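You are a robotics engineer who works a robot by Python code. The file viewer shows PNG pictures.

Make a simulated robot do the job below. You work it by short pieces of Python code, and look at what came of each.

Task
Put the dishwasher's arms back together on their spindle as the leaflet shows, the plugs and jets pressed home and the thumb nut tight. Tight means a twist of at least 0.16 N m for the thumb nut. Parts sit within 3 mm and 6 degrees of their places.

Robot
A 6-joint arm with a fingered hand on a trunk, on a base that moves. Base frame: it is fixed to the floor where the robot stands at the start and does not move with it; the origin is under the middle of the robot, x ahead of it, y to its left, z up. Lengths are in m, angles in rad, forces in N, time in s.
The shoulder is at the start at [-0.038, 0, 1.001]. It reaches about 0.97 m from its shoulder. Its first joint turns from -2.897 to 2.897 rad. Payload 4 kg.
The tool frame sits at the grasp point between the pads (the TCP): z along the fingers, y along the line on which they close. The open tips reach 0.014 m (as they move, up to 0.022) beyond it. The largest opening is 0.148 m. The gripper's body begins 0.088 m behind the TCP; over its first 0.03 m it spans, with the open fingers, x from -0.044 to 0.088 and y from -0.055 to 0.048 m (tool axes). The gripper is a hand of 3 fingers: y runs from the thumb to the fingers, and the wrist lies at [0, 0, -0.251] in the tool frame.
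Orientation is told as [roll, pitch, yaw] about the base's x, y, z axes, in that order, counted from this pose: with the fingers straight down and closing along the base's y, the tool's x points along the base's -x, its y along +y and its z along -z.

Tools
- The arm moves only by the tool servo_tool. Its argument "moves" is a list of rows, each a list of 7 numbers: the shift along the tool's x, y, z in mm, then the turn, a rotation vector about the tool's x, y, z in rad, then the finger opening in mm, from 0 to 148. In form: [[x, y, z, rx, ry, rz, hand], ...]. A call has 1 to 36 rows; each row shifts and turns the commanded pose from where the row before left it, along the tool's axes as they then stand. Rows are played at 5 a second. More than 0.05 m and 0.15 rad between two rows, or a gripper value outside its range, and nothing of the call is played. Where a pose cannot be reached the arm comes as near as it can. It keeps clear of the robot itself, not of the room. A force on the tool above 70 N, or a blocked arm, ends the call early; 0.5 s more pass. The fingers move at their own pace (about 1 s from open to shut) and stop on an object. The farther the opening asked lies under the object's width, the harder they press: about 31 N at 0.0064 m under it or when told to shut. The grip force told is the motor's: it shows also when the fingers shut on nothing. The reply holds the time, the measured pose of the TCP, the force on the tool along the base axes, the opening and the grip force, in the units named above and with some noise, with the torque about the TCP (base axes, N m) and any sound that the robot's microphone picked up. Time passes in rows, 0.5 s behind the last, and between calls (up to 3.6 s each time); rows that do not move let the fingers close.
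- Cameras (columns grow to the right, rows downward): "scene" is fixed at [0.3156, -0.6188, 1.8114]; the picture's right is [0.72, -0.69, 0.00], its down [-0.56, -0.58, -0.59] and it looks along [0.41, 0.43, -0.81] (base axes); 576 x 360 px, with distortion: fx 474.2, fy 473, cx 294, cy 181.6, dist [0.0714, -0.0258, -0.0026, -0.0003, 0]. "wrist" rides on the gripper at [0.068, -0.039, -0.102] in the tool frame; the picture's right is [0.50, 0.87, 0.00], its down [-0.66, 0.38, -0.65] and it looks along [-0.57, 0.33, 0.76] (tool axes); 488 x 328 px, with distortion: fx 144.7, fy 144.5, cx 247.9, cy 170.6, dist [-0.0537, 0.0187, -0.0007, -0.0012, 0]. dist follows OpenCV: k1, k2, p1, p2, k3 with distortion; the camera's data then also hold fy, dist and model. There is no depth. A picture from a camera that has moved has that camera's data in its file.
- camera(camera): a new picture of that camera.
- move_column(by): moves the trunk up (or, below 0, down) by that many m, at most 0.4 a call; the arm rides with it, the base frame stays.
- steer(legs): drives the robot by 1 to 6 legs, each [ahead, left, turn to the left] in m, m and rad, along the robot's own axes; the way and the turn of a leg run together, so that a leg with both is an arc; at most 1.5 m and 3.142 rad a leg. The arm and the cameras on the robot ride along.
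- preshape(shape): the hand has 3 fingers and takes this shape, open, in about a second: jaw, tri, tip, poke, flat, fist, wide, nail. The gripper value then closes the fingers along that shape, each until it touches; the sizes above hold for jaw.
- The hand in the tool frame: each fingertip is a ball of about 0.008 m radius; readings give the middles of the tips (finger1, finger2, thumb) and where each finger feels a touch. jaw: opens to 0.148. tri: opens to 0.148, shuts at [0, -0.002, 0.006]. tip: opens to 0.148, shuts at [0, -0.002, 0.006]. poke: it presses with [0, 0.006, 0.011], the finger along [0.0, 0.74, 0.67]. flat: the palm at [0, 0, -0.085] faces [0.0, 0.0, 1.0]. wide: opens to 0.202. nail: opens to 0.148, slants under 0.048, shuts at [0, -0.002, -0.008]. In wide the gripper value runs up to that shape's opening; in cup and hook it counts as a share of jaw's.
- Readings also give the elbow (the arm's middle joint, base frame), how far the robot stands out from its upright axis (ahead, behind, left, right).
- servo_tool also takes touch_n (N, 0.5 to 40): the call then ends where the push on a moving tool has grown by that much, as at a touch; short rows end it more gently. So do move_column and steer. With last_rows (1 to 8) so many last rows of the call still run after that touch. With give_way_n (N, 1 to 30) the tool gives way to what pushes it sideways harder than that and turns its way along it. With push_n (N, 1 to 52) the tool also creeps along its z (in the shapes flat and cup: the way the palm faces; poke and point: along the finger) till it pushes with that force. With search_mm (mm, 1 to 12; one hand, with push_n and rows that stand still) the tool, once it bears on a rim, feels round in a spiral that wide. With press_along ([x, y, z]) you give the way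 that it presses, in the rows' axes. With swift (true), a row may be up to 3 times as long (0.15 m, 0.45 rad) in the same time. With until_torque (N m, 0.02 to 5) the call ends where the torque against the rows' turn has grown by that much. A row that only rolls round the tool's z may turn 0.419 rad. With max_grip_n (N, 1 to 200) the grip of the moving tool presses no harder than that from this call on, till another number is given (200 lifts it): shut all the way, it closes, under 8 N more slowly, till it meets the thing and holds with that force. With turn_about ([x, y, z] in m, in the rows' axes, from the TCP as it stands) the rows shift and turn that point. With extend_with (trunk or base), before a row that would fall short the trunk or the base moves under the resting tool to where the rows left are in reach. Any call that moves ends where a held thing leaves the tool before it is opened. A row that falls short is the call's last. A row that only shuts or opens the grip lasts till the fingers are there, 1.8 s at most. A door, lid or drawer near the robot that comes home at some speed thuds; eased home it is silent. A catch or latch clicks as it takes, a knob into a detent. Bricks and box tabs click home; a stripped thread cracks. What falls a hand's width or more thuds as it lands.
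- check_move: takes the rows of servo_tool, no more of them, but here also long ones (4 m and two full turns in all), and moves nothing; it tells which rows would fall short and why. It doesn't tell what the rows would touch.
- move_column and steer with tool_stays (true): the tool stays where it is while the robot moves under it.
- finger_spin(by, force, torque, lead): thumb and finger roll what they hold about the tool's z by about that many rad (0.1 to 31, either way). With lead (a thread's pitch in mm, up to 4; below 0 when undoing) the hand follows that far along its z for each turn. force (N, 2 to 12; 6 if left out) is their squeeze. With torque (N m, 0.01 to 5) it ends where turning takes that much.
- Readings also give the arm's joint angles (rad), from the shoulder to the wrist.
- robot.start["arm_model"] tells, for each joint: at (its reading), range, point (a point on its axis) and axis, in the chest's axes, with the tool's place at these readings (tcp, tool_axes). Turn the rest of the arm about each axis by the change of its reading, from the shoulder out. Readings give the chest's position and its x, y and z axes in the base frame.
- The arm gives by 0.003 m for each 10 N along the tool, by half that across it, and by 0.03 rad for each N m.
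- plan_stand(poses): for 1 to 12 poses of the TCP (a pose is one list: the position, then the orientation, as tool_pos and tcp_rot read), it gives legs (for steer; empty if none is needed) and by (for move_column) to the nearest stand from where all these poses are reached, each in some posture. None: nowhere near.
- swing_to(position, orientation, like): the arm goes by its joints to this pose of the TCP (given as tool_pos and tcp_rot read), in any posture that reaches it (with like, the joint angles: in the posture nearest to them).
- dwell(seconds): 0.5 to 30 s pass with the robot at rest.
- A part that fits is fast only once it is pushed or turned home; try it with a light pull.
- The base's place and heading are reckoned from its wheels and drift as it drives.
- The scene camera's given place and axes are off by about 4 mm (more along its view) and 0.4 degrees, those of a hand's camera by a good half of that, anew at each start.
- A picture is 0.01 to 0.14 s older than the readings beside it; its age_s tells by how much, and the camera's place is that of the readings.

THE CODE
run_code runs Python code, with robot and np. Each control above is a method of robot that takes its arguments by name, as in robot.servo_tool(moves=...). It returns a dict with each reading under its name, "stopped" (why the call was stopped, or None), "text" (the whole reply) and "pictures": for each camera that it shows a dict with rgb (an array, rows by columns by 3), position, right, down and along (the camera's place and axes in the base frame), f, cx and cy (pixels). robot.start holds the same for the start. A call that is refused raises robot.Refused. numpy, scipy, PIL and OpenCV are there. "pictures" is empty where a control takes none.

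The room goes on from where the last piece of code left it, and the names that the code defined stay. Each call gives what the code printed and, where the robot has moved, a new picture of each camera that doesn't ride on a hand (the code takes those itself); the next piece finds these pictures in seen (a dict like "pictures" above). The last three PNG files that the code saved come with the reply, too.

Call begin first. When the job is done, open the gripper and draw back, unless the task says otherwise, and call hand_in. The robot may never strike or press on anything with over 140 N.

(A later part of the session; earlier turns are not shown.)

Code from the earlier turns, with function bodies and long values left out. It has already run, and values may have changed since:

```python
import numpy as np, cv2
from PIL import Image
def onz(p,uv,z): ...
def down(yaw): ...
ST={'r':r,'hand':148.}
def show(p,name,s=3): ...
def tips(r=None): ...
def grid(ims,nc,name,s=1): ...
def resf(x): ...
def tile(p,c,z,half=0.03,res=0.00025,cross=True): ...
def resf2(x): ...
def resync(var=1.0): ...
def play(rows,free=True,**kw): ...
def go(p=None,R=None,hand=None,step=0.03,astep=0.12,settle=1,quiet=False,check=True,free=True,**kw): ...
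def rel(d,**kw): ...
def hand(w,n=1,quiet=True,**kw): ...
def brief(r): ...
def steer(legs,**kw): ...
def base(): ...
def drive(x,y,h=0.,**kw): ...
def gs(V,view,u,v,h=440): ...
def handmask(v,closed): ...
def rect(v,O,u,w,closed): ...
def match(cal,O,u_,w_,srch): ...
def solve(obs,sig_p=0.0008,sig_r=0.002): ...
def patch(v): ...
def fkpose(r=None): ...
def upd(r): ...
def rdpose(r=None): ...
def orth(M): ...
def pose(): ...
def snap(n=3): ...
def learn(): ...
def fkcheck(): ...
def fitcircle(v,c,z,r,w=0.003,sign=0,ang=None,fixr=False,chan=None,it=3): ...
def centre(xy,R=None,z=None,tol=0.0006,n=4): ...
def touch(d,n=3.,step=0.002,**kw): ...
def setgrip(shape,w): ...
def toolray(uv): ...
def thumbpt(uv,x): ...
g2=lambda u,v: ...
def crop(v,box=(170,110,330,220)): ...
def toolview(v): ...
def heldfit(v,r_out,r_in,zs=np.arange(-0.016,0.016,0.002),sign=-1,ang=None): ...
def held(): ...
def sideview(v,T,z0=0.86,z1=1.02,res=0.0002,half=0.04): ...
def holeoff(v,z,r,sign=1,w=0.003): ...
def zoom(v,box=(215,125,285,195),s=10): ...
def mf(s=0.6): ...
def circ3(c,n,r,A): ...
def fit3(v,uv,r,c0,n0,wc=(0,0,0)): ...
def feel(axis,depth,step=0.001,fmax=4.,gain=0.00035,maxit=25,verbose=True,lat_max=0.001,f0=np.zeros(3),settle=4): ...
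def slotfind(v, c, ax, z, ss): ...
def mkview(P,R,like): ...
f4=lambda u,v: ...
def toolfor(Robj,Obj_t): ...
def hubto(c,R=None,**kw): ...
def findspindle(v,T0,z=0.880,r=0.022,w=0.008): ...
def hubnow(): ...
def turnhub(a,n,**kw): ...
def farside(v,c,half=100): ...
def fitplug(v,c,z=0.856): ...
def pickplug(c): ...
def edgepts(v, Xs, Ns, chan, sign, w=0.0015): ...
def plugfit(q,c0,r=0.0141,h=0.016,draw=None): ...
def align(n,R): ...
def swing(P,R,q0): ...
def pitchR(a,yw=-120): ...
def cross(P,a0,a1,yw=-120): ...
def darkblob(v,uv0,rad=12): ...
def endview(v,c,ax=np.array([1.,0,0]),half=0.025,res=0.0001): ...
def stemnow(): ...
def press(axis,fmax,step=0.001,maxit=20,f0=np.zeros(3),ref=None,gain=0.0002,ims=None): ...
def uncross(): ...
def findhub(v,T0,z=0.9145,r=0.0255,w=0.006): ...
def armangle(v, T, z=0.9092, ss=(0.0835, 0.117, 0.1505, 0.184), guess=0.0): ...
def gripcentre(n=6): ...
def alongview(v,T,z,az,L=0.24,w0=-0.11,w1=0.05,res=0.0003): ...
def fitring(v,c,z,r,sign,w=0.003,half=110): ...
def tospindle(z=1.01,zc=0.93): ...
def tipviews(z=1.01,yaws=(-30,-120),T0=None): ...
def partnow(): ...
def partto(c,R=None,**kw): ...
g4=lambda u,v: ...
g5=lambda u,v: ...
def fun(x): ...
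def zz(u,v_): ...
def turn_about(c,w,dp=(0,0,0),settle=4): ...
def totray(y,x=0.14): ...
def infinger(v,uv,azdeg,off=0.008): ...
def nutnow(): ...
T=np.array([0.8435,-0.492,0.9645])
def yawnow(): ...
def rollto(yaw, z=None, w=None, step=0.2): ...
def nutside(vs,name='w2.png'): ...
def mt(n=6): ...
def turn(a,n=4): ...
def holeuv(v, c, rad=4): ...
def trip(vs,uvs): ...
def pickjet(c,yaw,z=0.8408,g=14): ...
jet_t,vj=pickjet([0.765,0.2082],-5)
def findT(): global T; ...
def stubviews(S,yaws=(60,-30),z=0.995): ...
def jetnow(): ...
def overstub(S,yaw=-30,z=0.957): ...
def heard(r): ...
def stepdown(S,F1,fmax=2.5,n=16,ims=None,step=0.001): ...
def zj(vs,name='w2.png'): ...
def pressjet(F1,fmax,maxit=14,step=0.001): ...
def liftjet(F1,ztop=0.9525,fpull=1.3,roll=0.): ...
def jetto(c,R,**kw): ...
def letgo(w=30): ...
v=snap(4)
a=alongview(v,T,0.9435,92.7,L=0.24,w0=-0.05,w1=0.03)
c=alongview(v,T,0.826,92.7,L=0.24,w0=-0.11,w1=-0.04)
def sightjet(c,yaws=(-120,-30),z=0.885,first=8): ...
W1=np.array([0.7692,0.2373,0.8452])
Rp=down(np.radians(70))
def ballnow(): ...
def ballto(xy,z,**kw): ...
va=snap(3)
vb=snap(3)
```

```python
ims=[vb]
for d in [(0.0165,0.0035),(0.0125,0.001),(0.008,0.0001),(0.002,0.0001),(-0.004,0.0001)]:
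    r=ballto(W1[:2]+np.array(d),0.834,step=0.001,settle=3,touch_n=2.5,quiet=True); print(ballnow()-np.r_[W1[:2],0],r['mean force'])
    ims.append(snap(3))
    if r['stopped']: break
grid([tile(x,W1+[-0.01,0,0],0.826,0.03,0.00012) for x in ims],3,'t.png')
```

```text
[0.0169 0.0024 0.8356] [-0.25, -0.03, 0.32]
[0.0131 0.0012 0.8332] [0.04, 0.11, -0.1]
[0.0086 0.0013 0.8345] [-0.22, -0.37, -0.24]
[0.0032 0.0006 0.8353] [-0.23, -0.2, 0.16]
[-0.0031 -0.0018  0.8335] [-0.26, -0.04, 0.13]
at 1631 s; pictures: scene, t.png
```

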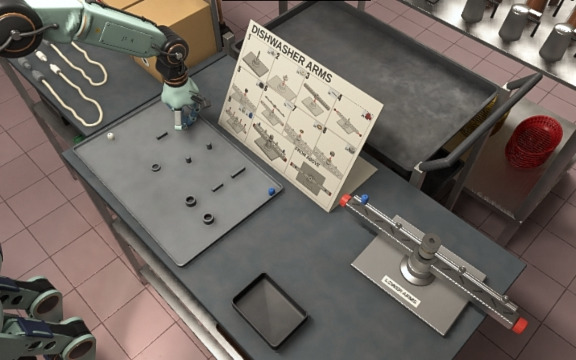

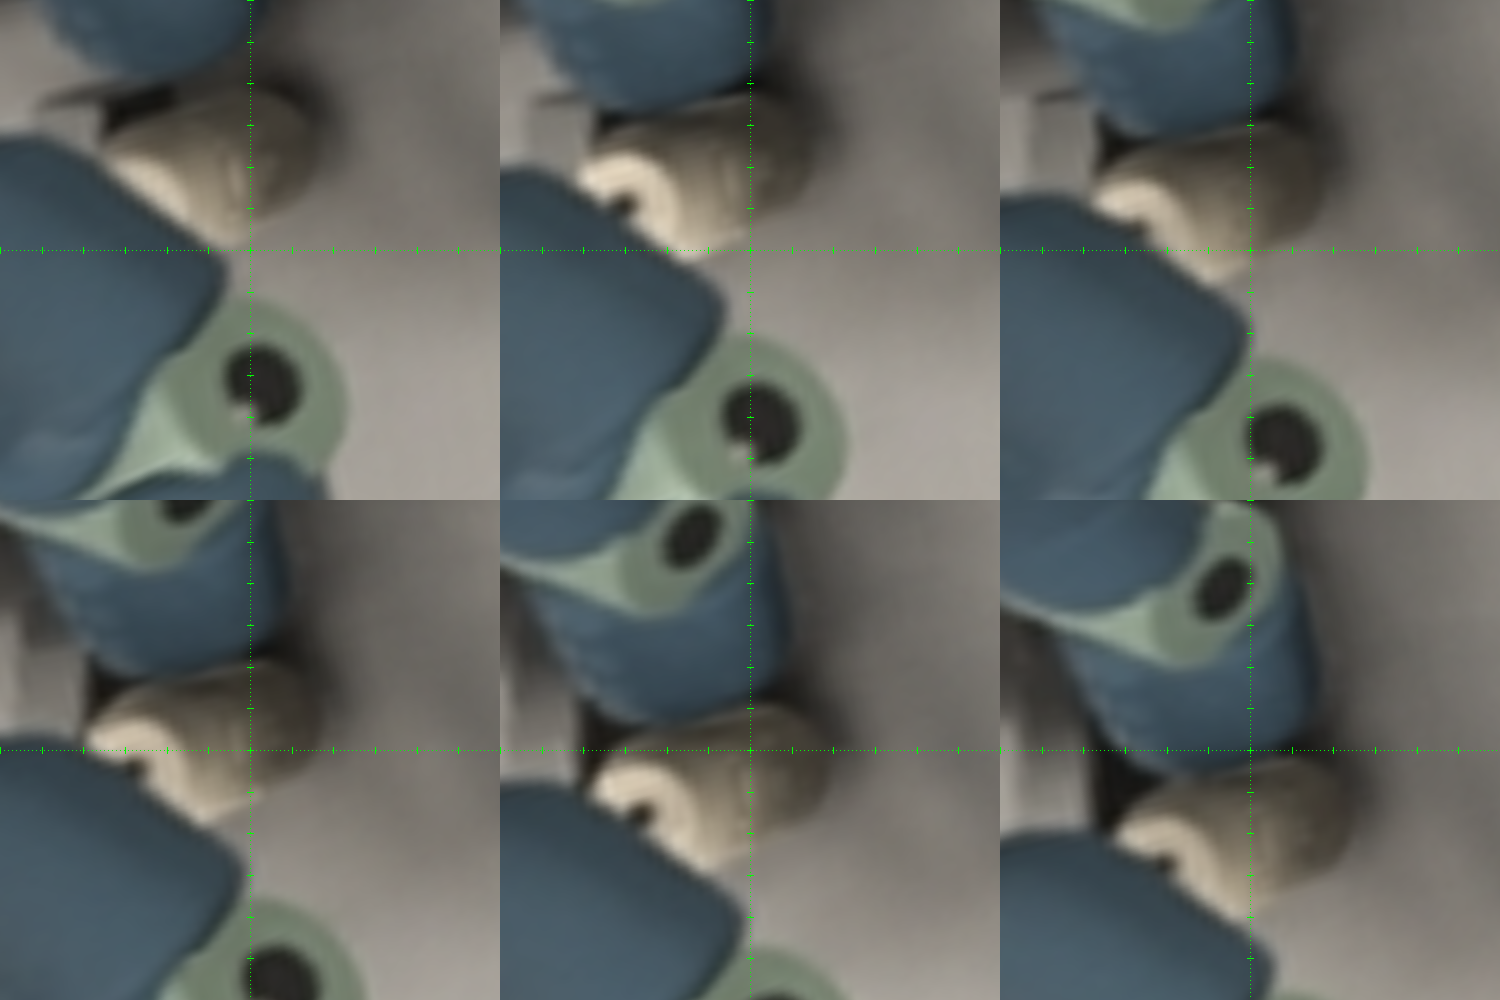

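```python
ims=[ims[-1]]
for d in [(-0.009,0.0005),(-0.015,0.0003),(-0.021,-0.0015)]:
    r=ballto(W1[:2]+np.array(d),0.834,step=0.001,settle=3,touch_n=2.5,quiet=True); print(ballnow()-np.r_[W1[:2],0],r['mean force'])
    ims.append(snap(3))
    if r['stopped']: break
grid([tile(x,W1+[-0.03,0,0],0.826,0.03,0.00012) for x in ims],4,'t.png')
```

```text
[-0.0085 -0.0002  0.8327] [-0.14, 0.11, -0.04]
[-0.0135  0.      0.8341] [-0.01, 0.16, 0.16]
[-0.0205 -0.0018  0.8345] [-0.1, -0.03, -0.32]
at 1637 s; pictures: scene, t.png
```

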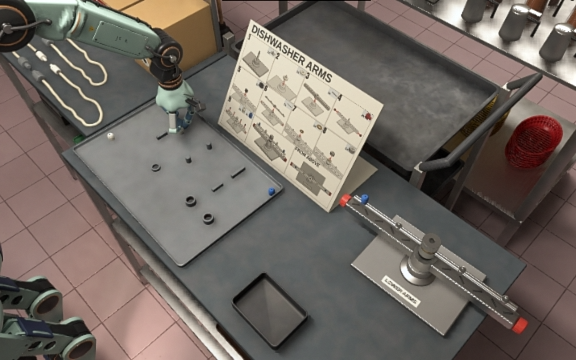

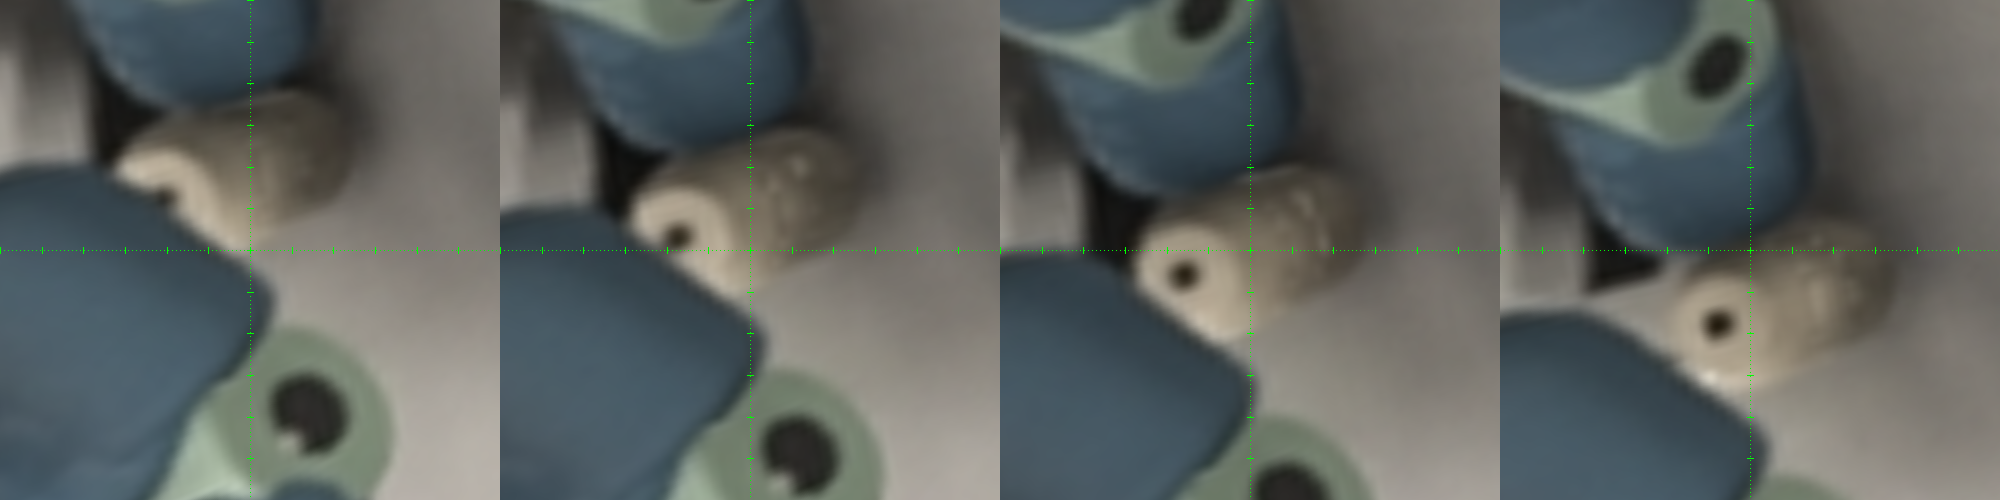

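```python
for d in [(-0.027,-0.0048),(-0.033,-0.009),(-0.029,-0.007)]:
    r=ballto(W1[:2]+np.array(d),0.834,step=0.001,settle=3,touch_n=2.5,quiet=True)
    x=snap(3); Jn=onz(x,holeuv(x,np.r_[W1[:2]+np.array(d)+[-0.014,-0.009],0.8452],5),0.8452)
    print(ballnow()-np.r_[W1[:2],0],r['mean force'],Jn-W1)
    if r['stopped']: break
rel([0,0,0.055],step=0.008,quiet=True)
setgrip('jaw',70)
W1b,V=sightjet(W1+[-0.047,-0.018,0],yaws=(50,-30),first=6)
```

```text
[-0.0265 -0.0035  0.8342] [0.08, 0.23, 0.26] [-0.0395 -0.013   0.    ]
[-0.0328 -0.0099  0.8348] [-0.38, -0.4, -0.19] [-0.0463 -0.018   0.    ]
[-0.0284 -0.0078  0.8343] [0.02, 0.26, -0.15] [-0.0459 -0.0186  0.    ]
jaw width 0.0701 [[0.0372, 0.0205, 0.0059], [-0.0374, 0.022, 0.0058], [0.0006, -0.0429, 0.0059]]
jet top [0.7226 0.2193 0.8448]
at 1654 s; pictures: scene, t.png
```

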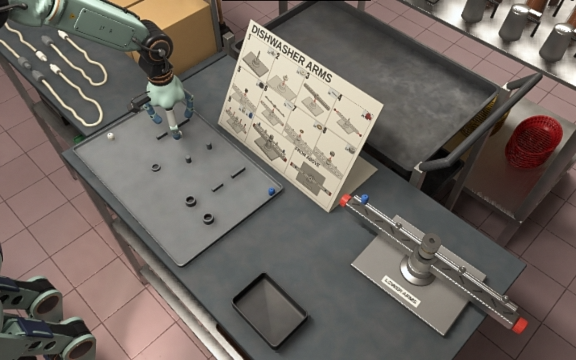

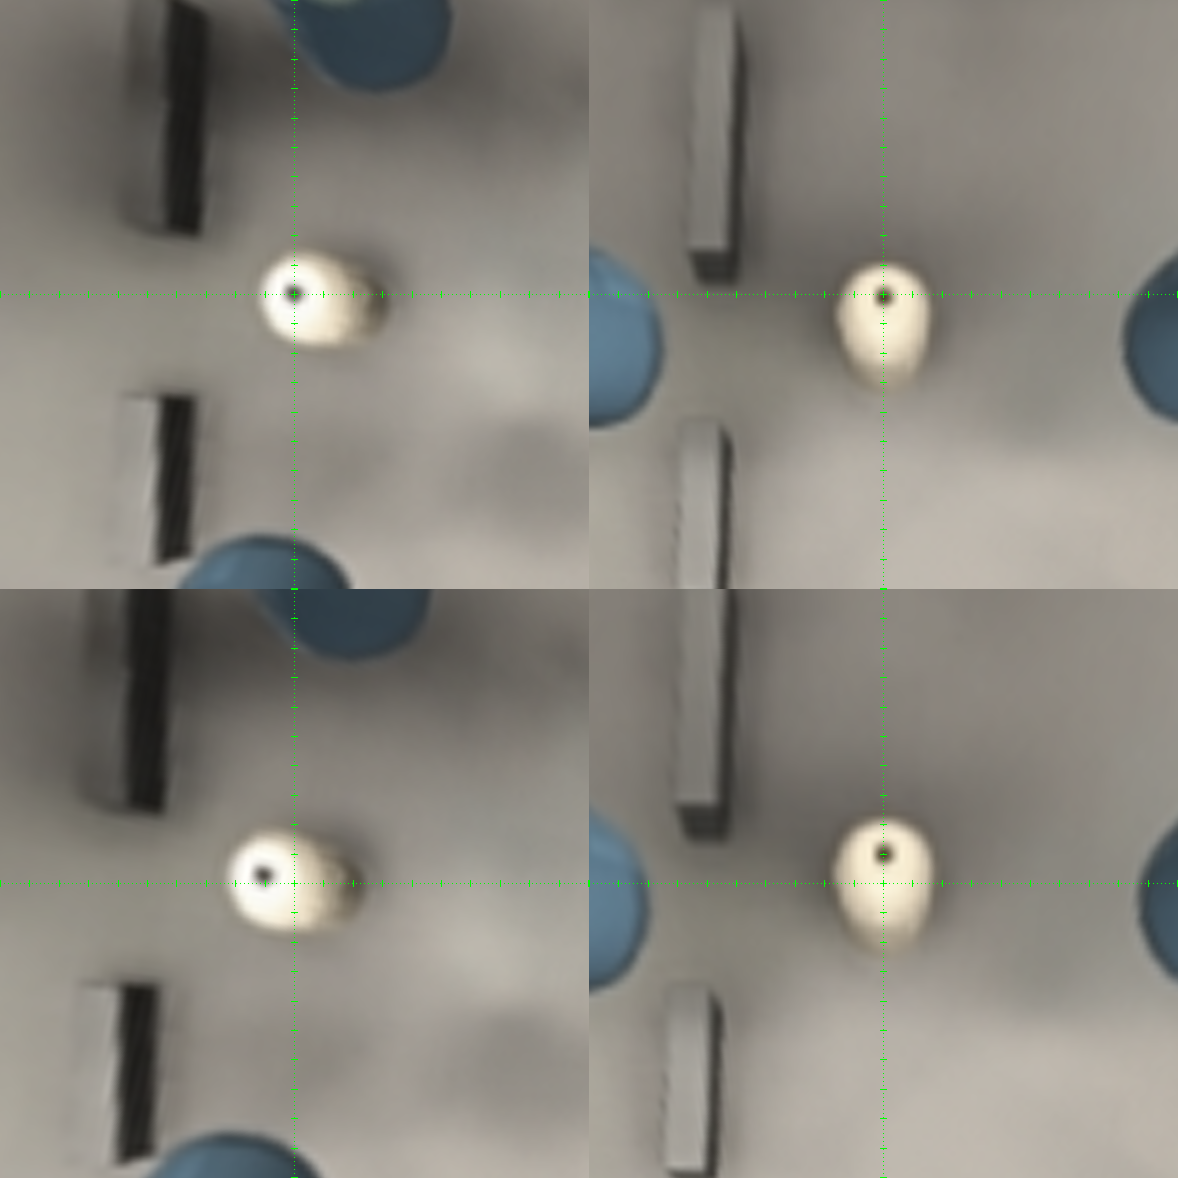

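```python
def prepick(c,yaw):
    go([c[0],c[1],0.885],down(np.radians(yaw)),quiet=True)
    setgrip('jaw',28)
    go([c[0],c[1],0.864],down(np.radians(yaw)),step=0.008,quiet=True,settle=3)
    v=snap(4); X=onz(v,holeuv(v,np.array([c[0],c[1],0.8452])),0.8452); print(pose()[0],X)
    assert np.linalg.norm(X[:2]-c[:2])<0.0025
    return (X[:2]*0.35+np.array(c[:2])*0.65)
c=prepick(W1b,-3)
jet_t,vj=pickjet(c,-3); print(jet_t)
```

```text
jaw width 0.0275 [[0.0184, 0.0096, 0.0063], [-0.0188, 0.0113, 0.0054], [-0.0001, -0.0225, 0.007]]
[0.7233 0.2197 0.8642] [0.7228 0.2195 0.8452]
at [0.7218 0.2186 0.8401] [0.48, -0.08, -0.07]
(0.0133, 3.5, [[0.007, 0.0051, 0.0058], [-0.0073, 0.0047, 0.0053], [-0.0005, -0.0076, 0.0066]])
clock=1664.6 tool_pos=[0.7231, 0.2177, 0.8414] tcp_rot=[-0.008, 0.003, -0.048] wrist_force=[0.1, -0.3, -0.1] mean force=[-0.17, 0.21, -0.12] wrist_torque=[-0.04, -0.02, 0.0] width=0.0115 gripper_force=13.7 | stopped: None
   > touch: [[0.0066, 0.005, 0.0067], [-0.0074, 0.0049, 0.0049], [-0.0003, -0.0061, 0.0052]]
(0.0115, 14.2, [[0.0071, 0.0047, 0.0059], [-0.0067, 0.005, 0.0056], [0.0004, -0.0057, 0.0053]])
  grip centre [-0.48  1.81] r 7.87 z [5.7 5.1 5. ]
top hole in tool [-0.0007  0.0022 -0.0039]
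[-0.0005  0.0018  0.0173]
at 1671 s; pictures: scene, w2.png
```

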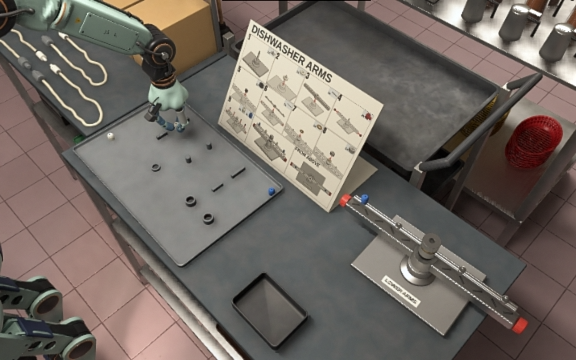

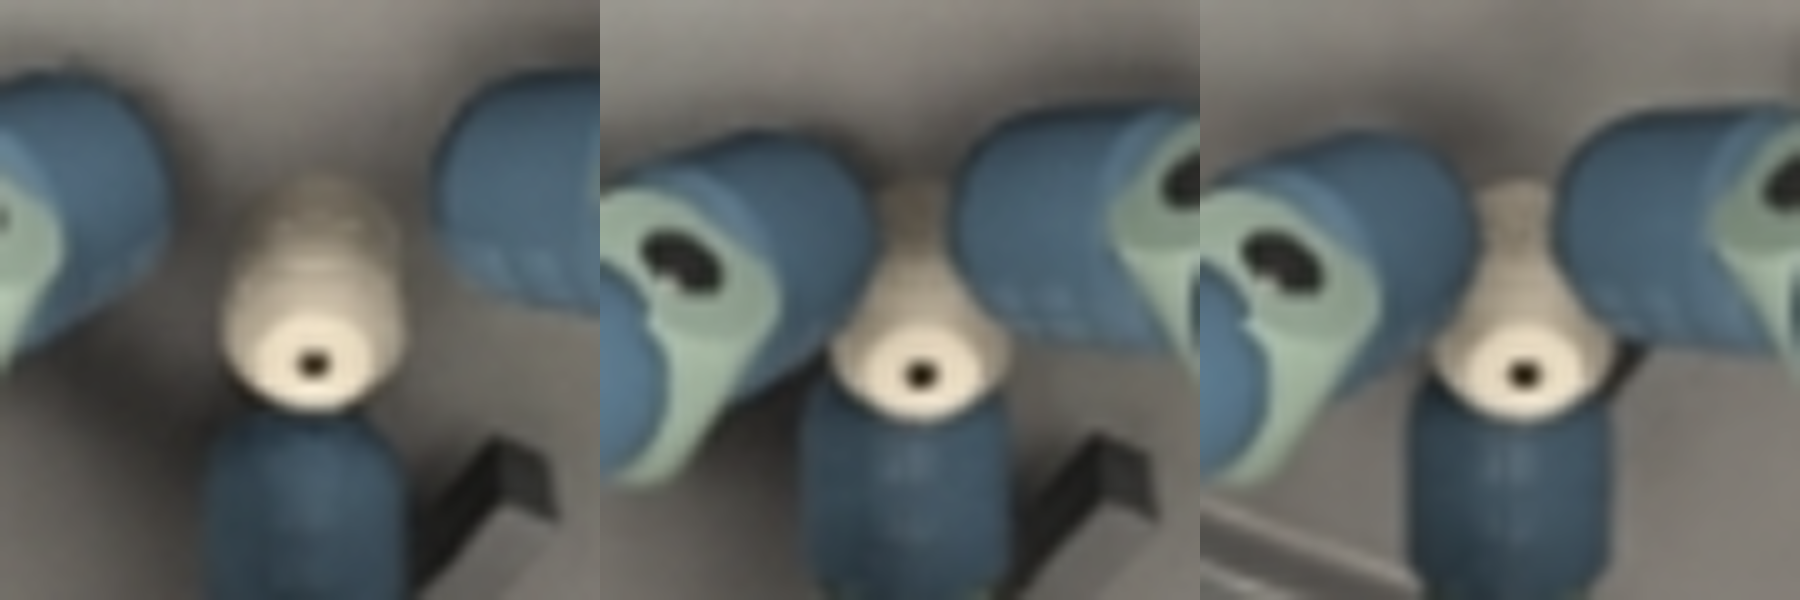

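```python
rel([0,0,0.05],step=0.015,quiet=True)
tospindle(1.03,0.92); print(held())
def findT():
    go([T[0],T[1],1.04],down(np.radians(-30)),step=0.02,quiet=True,settle=2); v=snap(4)
    c=np.array([T[0],T[1],0.9675])
    X,r_,e=fitcircle(v,c,0.9675,0.018,w=0.011,it=6,fixr=True); print(X,r_,e)
    a=alongview(v,X,0.9435,92.5,L=0.2,w0=-0.03,w1=0.04,res=0.00025); b=tile(v,X,0.9675,0.025,0.0001)
    b=np.pad(b,((0,0),(0,a.shape[1]-b.shape[1]),(0,0)))
    Image.fromarray(np.vstack([a,b])).save('w.png')
    return X,v
X,v0=findT(); T[:2]=X[:2]-[0.0006,0]
azr=np.radians(92.5); er=np.array([np.cos(azr),np.sin(azr),0])
S=T+0.075*er
V=stubviews(S,z=1.0); print(S)
```

```text
dt 6.8 base [0.1663, -0.4918, 0.025] [0.527, 0.26, 0.349, 0.26] [-0.309, 0.008]
clock=1682.0 tool_pos=[0.6404, -0.4828, 0.9196] tcp_rot=[0.001, 0.0, -1.045] wrist_force=[0.1, -0.8, -0.1] wrist_torque=[0.03, 0.01, -0.01] width=0.0113 gripper_force=14.1 | stopped: None
   > touch: [[0.0066, 0.0059, 0.0059], [-0.0073, 0.005, 0.0056], [-0.0007, -0.0065, 0.0047]]
dt 1.2 base [0.1614, -0.4765, -0.011] [0.527, 0.26, 0.351, 0.26] [-0.309, 0.008]
clock=1683.2 tool_pos=[0.6358, -0.4809, 0.9195] tcp_rot=[0.001, 0.0, -1.068] wrist_force=[0.1, 0.1, -0.1] wrist_torque=[-0.02, -0.02, -0.02] width=0.0111 gripper_force=14.1 | stopped: None
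   > touch: [[0.0077, 0.0056, 0.0068], [-0.007, 0.0063, 0.0046], [0.0, -0.0063, 0.005]]
(0.0111, 14.8, [[0.0076, 0.0063, 0.0054], [-0.0068, 0.0056, 0.0043], [0.0001, -0.0055, 0.0052]])
[ 0.8511 -0.495   0.9675] 0.018 0.0003701927357047125
(array([ 0.845 , -0.4188,  0.9435]), 0.007, 0.0004974507212312197)
(array([ 0.8493, -0.4221,  0.9435]), 0.007, 0.000466265401033626)
[ 0.8473 -0.4201  0.9645]
at 1696 s; pictures: scene, w.png, t.png
```

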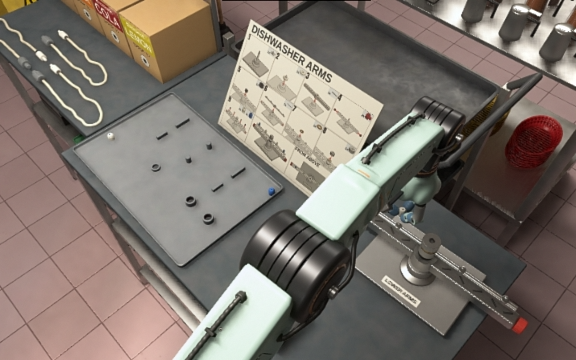

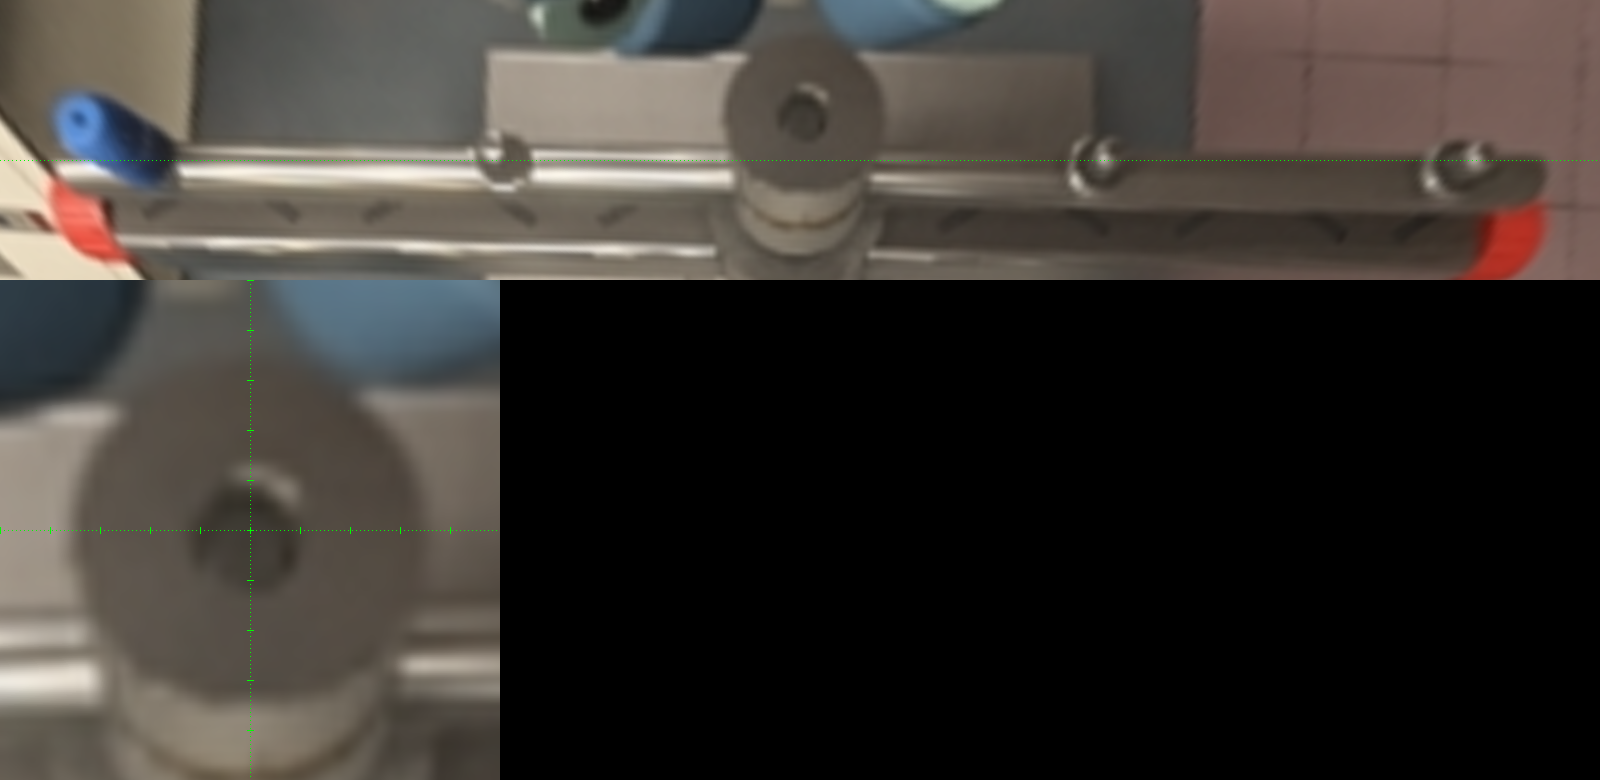

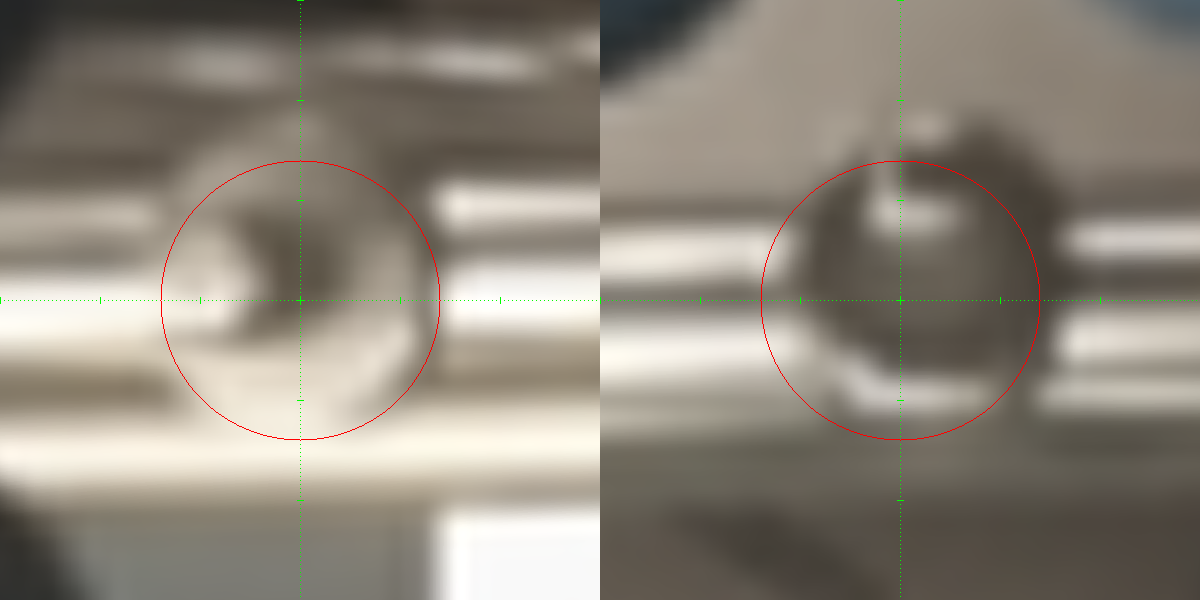

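```python
S=np.array([0.8488,-0.4213,0.9435])
overstub(S); F1=mf(1.5); va=snap(3)
stepdown(S,F1,fmax=2.0,n=20); vb=snap(3); zj([va,vb])
```

```text
over [ 0.849  -0.4214  0.9583]
[ 849.3 -421.4  956.6] [ 0.2  0.2 -0.2] 0.0121 []
[ 848.4 -421.5  956.3] [ 0.2  0.2 -0. ] 0.0128 []
[ 849.  -421.4  954.5] [ 0.2 -0.2  0. ] 0.0128 []
[ 848.9 -421.4  953.8] [-0.1  0.  -0.1] 0.0126 []
[ 849.2 -421.4  953.1] [-0.  -0.2 -0. ] 0.0126 []
[ 849.  -421.4  952.5] [-0.1  0.1 -0.1] 0.0126 []
[ 849.  -421.4  952.5] [-0.3  0.1 -0.2] 0.0126 []
[ 849.7 -422.8  950.7] [ 0.  -0.3  0.2] 0.0126 []
[ 848.8 -422.7  948.7] [ 0.   0.3 -0.3] 0.0126 []
[ 849.6 -421.2  949. ] [-0.   0.3  0.1] 0.0126 []
[ 849.7 -421.2  947.6] [-0.1  0.5  0.4] 0.0124 []
[ 849.3 -421.3  946.9] [0.1 0.5 0.4] 0.0121 []
[ 848.9 -422.1  946.3] [-0.2  1.8  0.8] 0.0121 []
[ 849.3 -422.   946. ] [0.2 1.9 2.1] 0.0121 []
at 1715 s; pictures: scene, w2.png
```

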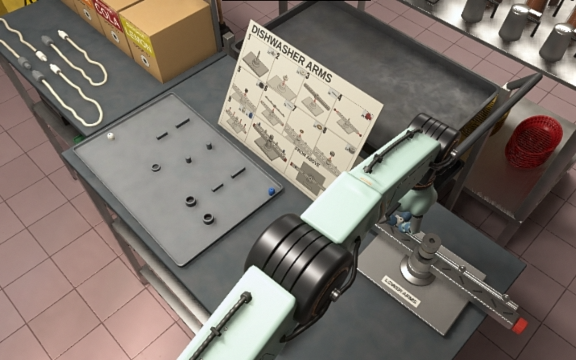

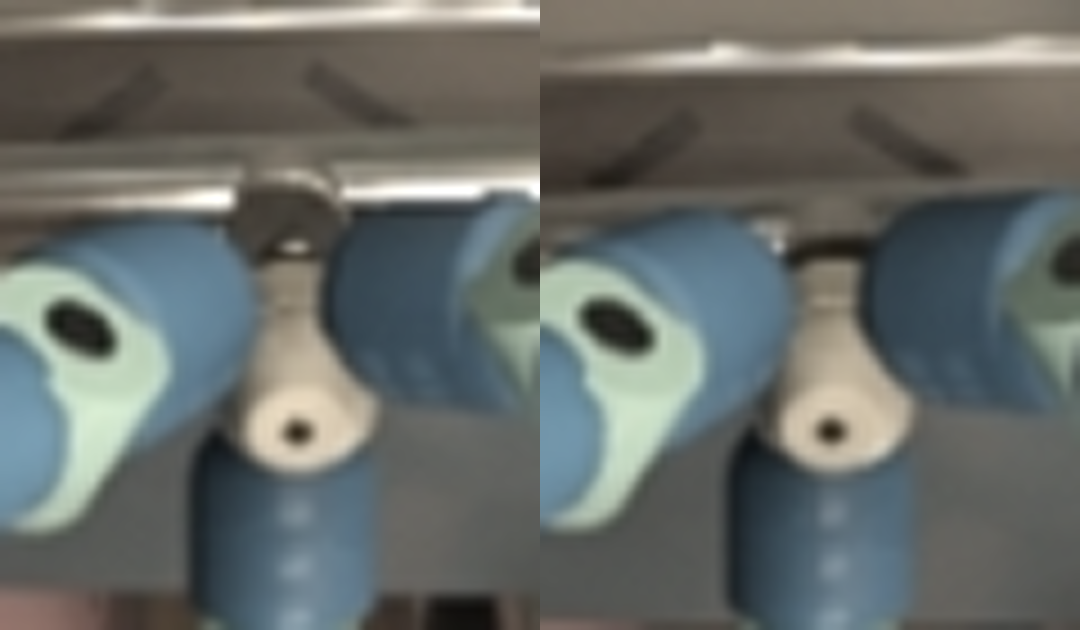

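```python
r=turn_about(jetnow()+[0,0,0.003],[-np.radians(2),0,0],dp=(0,0.001,0)); print(jetnow(),np.array(r['mean force'])-F1)
r=pressjet(F1,6)
vd=snap(3); zj([va,vb,vd])
```

```text
[ 0.8494 -0.4212  0.9443] [ 0.05  0.   -0.02]
[ 849.6 -421.1  944.4] [ 0.4  0.1 -0.1] 0.0121 13.7 [0.005  0.0051 0.0057] [] None
[ 848.8 -422.5  942. ] [ 0.   0.4 -0.2] 0.0121 14.5 [0.0048 0.0047 0.0055] [] None
[ 849.6 -422.4  942.3] [-0.1  1.   0.8] 0.0122 14.2 [0.0047 0.0049 0.0047] [] None
[ 849.5 -421.   940.6] [0.  1.3 0.6] 0.0122 14.0 [0.0052 0.0056 0.0045] [] None
[ 849.4 -419.7  940.6] [ 0.  -0.4  0.1] 0.0126 14.0 [0.0048 0.0055 0.0056] [] None
[ 849.5 -419.6  939.2] [-0.2  0.3  0.7] 0.0126 14.2 [0.0047 0.0048 0.005 ] [] None
[ 849.1 -419.6  938.7] [ 0.3 -0.3  2.5] 0.0127 14.1 [0.0048 0.0052 0.0047] ['heard: snap'] None
at 1723 s; pictures: scene, w2.png
```

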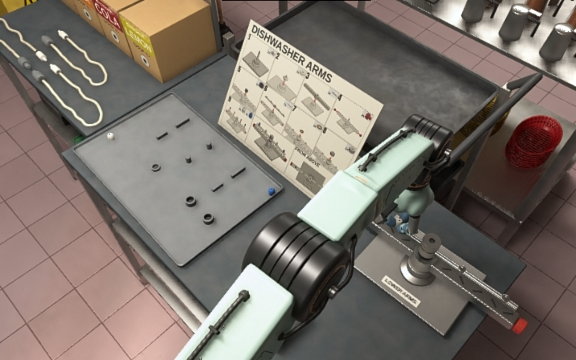

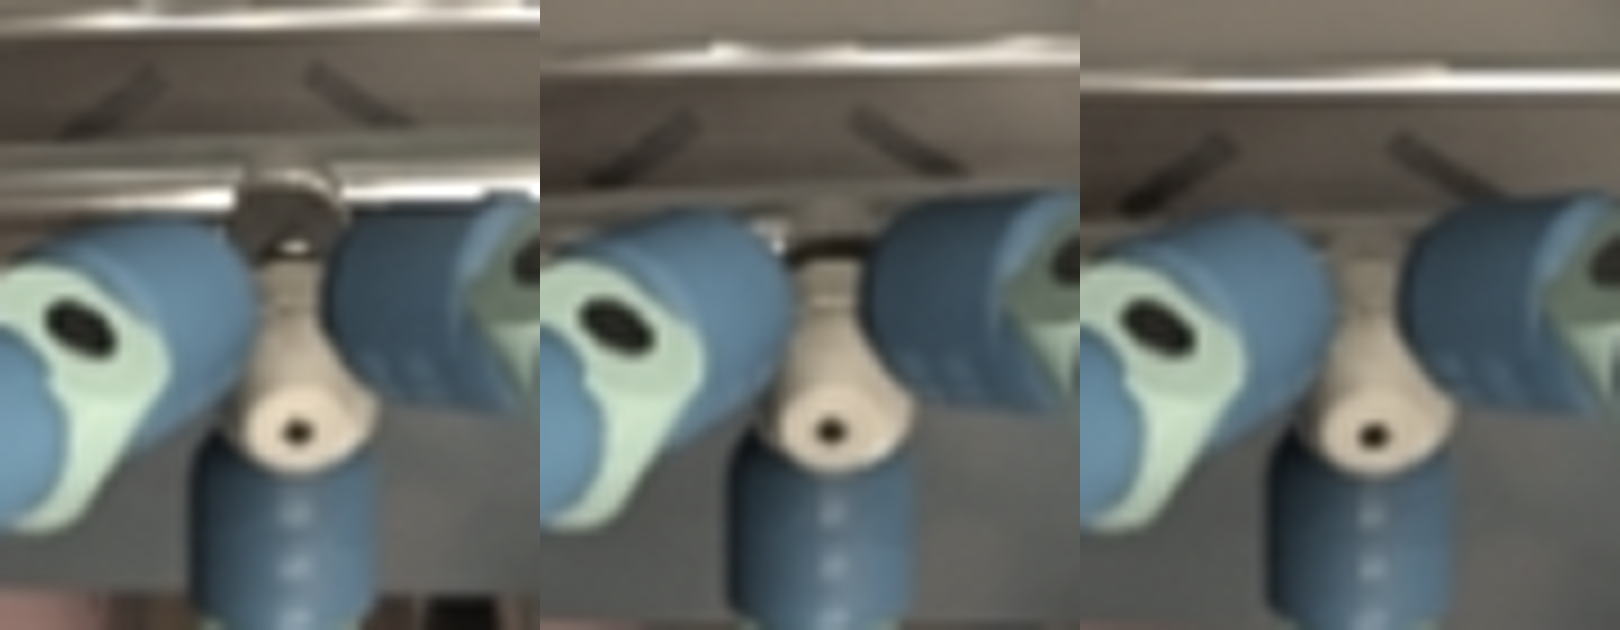

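```python
r=pressjet(F1,4.5,maxit=3)
liftjet(F1,ztop=0.948,fpull=1.3,roll=2.2)
def level_and_go(S):
    r=jetto([S[0],S[1],0.9436],down(np.radians(-30)),step=0.0015,astep=0.01,settle=4,touch_n=4,quiet=True); print(jetnow(),r['mean force'])
    va=letgo()
    go([T[0],T[1],1.04],down(np.radians(-30)),step=0.02,quiet=True,settle=2); v=snap(4)
    a=alongview(v,T,0.9435,92.2,L=0.24,w0=-0.05,w1=0.03); c=alongview(v,T,0.826,92.2,L=0.24,w0=-0.11,w1=-0.04)
    Image.fromarray(np.vstack([a,c])).save('w.png')
    Image.fromarray(sideview(va,S,0.91,0.98,0.0001,0.025)).save('w2.png')
level_and_go(np.array([0.8488,-0.421]))
```

```text
[ 849.1 -421.1  938. ] [0.3 0.  3.6] 0.0127 13.1 [0.0051 0.0048 0.005 ] [] None
[ 848.8 -421.   938.4] [0.8 1.2 4.1] 0.0126 13.9 [0.0052 0.0057 0.0046] [] None
[ 848.3 -421.1  937.2] [0.4 0.4 5.5] 0.0126 14.0 [0.0053 0.0051 0.0047] [] None
[ 848.9 -421.   938.2] [-0.2  0.2  3. ] 0.0126 [-0.03, -0.02, -0.526] []
[ 848.1 -420.5  938.6] [0.4 0.2 0. ] 0.0126 [-0.042, -0.025, -0.526] []
[ 848.6 -420.5  940.9] [ 0.  -0.4 -0.4] 0.0126 [-0.03, -0.018, -0.528] []
[ 849.3 -421.6  942.9] [ 0.3 -0.9 -0.9] 0.0126 [-0.021, -0.019, -0.526] []
[ 849.6 -421.3  944.6] [-0.2 -0.6 -1. ] 0.0126 [-0.007, -0.013, -0.53] []
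[ 850.  -421.   945.8] [-0.3 -1.9 -2.8] 0.0127 [0.002, -0.005, -0.53] []
[ 0.8493 -0.4206  0.9433] [-0.11, -2.19, -1.23]
(0.0313, 0.0, None) [-0.3, 0.3, -0.3]
at 1740 s; pictures: scene, w.png, w2.png
```

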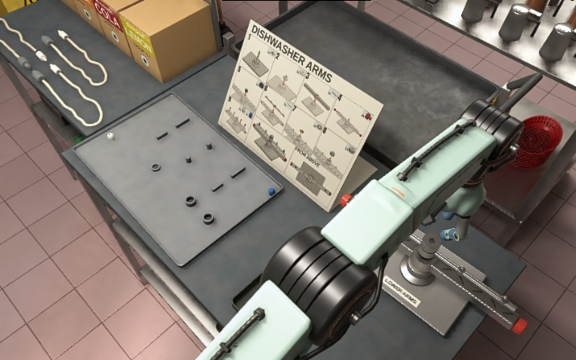

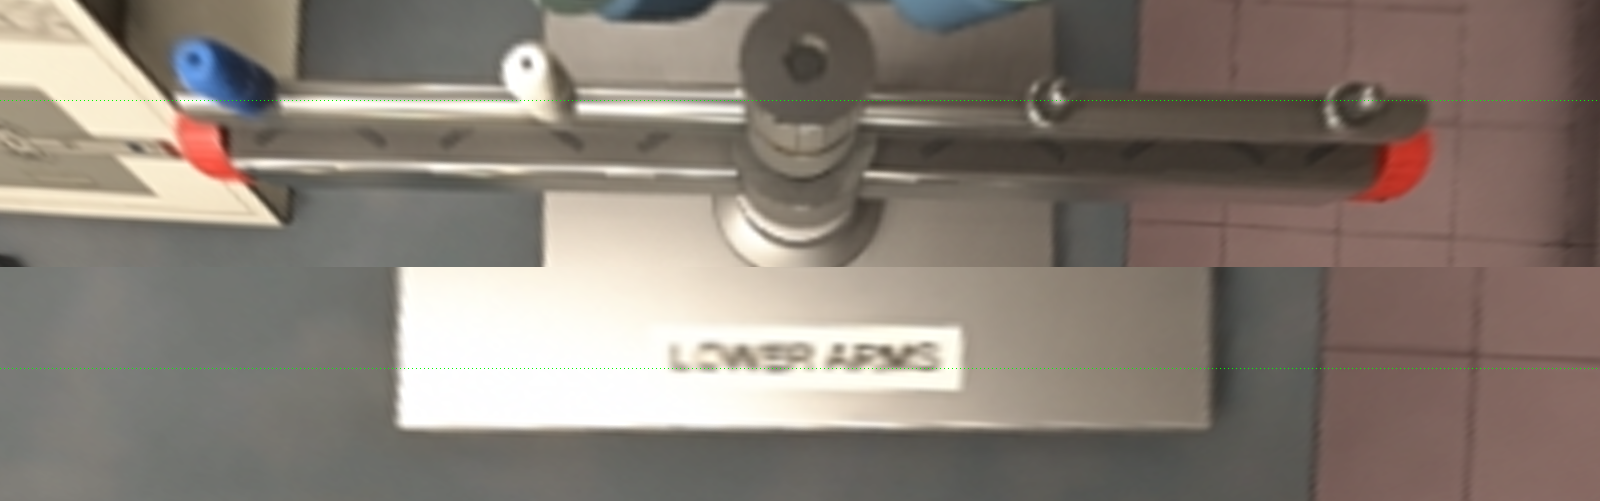

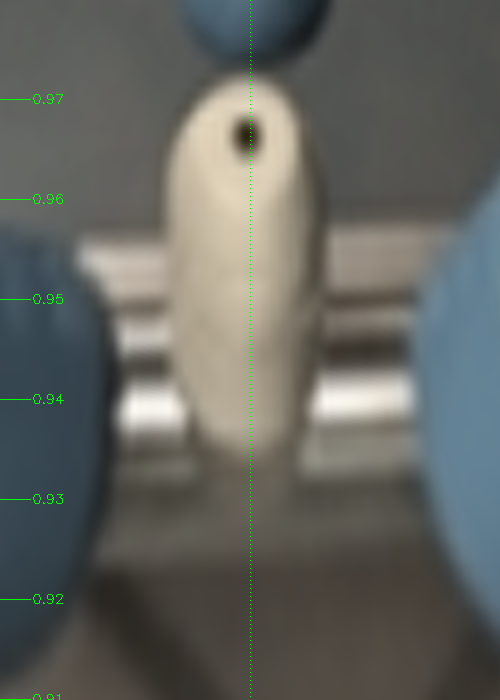

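```python
totray(0.30,x=0.10)
hand(70,1,max_grip_n=14)
go([0.585,0.338,0.91],down(np.radians(-30)),quiet=True,settle=2); v=snap(3)
Image.fromarray(tile(v,[0.585,0.338],0.8452,0.08,0.0002)).save('t.png'); show(v,'w.png',2)
```

```text
dt 7.2 base [0.1098, 0.3089, -0.006] [0.527, 0.26, 0.349, 0.26] [-0.309, 0.008]
clock=1750.2 tool_pos=[0.5707, 0.3083, 1.0096] tcp_rot=[0.0, 0.0, -1.04] wrist_force=[0.5, 0.0, -0.6] wrist_torque=[0.0, 0.02, 0.05] width=0.0306 gripper_force=0.1 | stopped: None
[ 0.1098  0.3089 -0.006 ]
at 1753 s; pictures: scene, t.png, w.png
```

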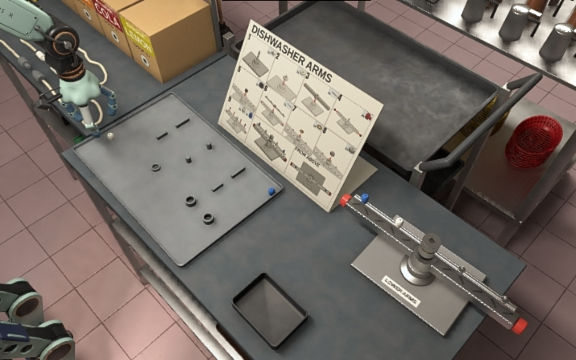

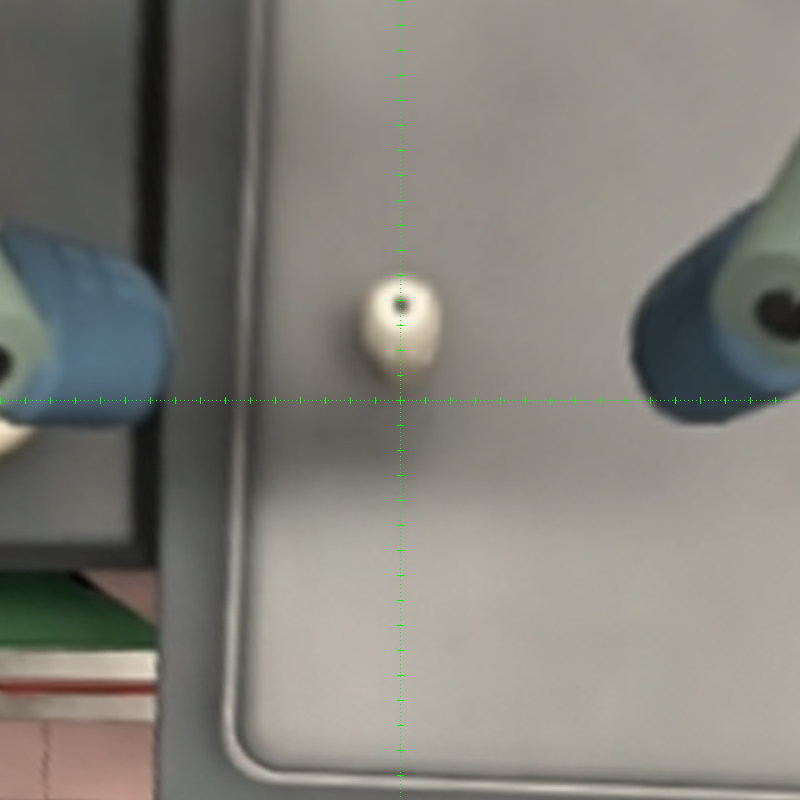

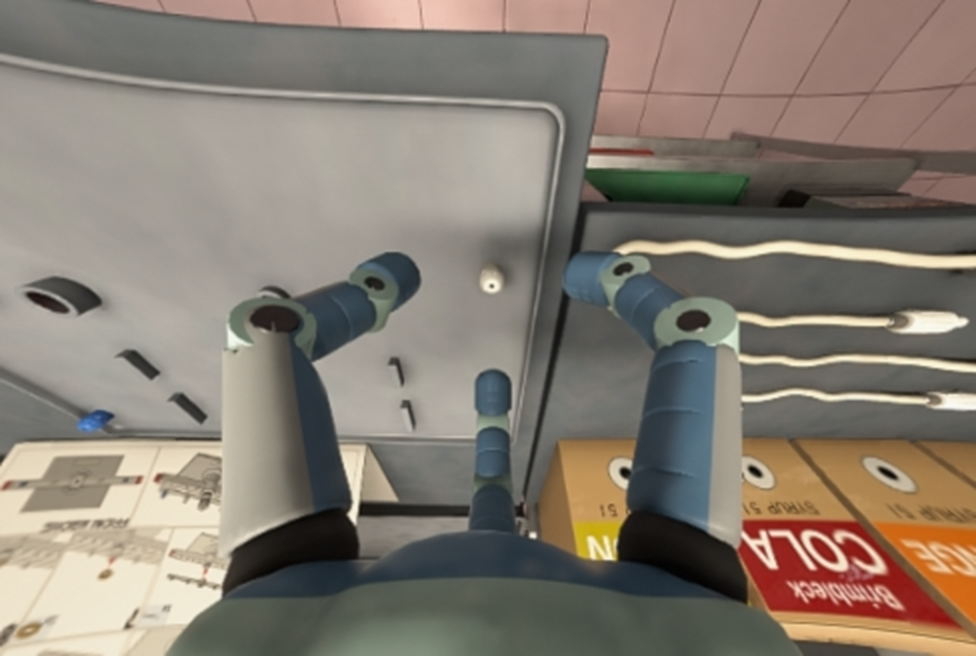

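```python
W2,V=sightjet([0.6035,0.338],yaws=(60,-30),first=5)
assert abs(W2[2]-0.8452)<0.003
c=prepick(W2,-2)
jet_t,vj=pickjet(c,-2); print(jet_t)
```

```text
jet top [0.6035 0.3384 0.8462]
jaw width 0.0275 [[0.0188, 0.0108, 0.0059], [-0.019, 0.011, 0.006], [-0.0002, -0.0223, 0.0062]]
[0.6027 0.3386 0.8652] [0.6033 0.3386 0.8452]
at [0.6035 0.3389 0.8406] [0.02, 0.27, 0.17]
(0.0125, 4.4, [[0.0075, 0.005, 0.0066], [-0.0055, 0.0044, 0.0055], [-0.0002, -0.0066, 0.0054]])
clock=1769.8 tool_pos=[0.6039, 0.3382, 0.841] tcp_rot=[0.001, -0.002, -0.033] wrist_force=[-0.3, 0.9, -0.2] mean force=[-0.34, -0.18, -0.13] wrist_torque=[0.01, 0.0, 0.01] width=0.0126 gripper_force=14.0 | stopped: None
   > touch: [[0.0085, 0.0044, 0.0051], [-0.0057, 0.0036, 0.0049], [-0.0002, -0.0066, 0.0051]]
(0.0126, 14.2, [[0.0079, 0.0051, 0.0044], [-0.0057, 0.0038, 0.0052], [-0.0003, -0.0069, 0.0057]])
  grip centre [1.19 0.75] r 7.94 z [4.8 5.4 5.2]
top hole in tool [ 0.0003  0.0011 -0.0046]
[0.0012 0.0008 0.0166]
at 1776 s; pictures: scene, t.png, w2.png
```

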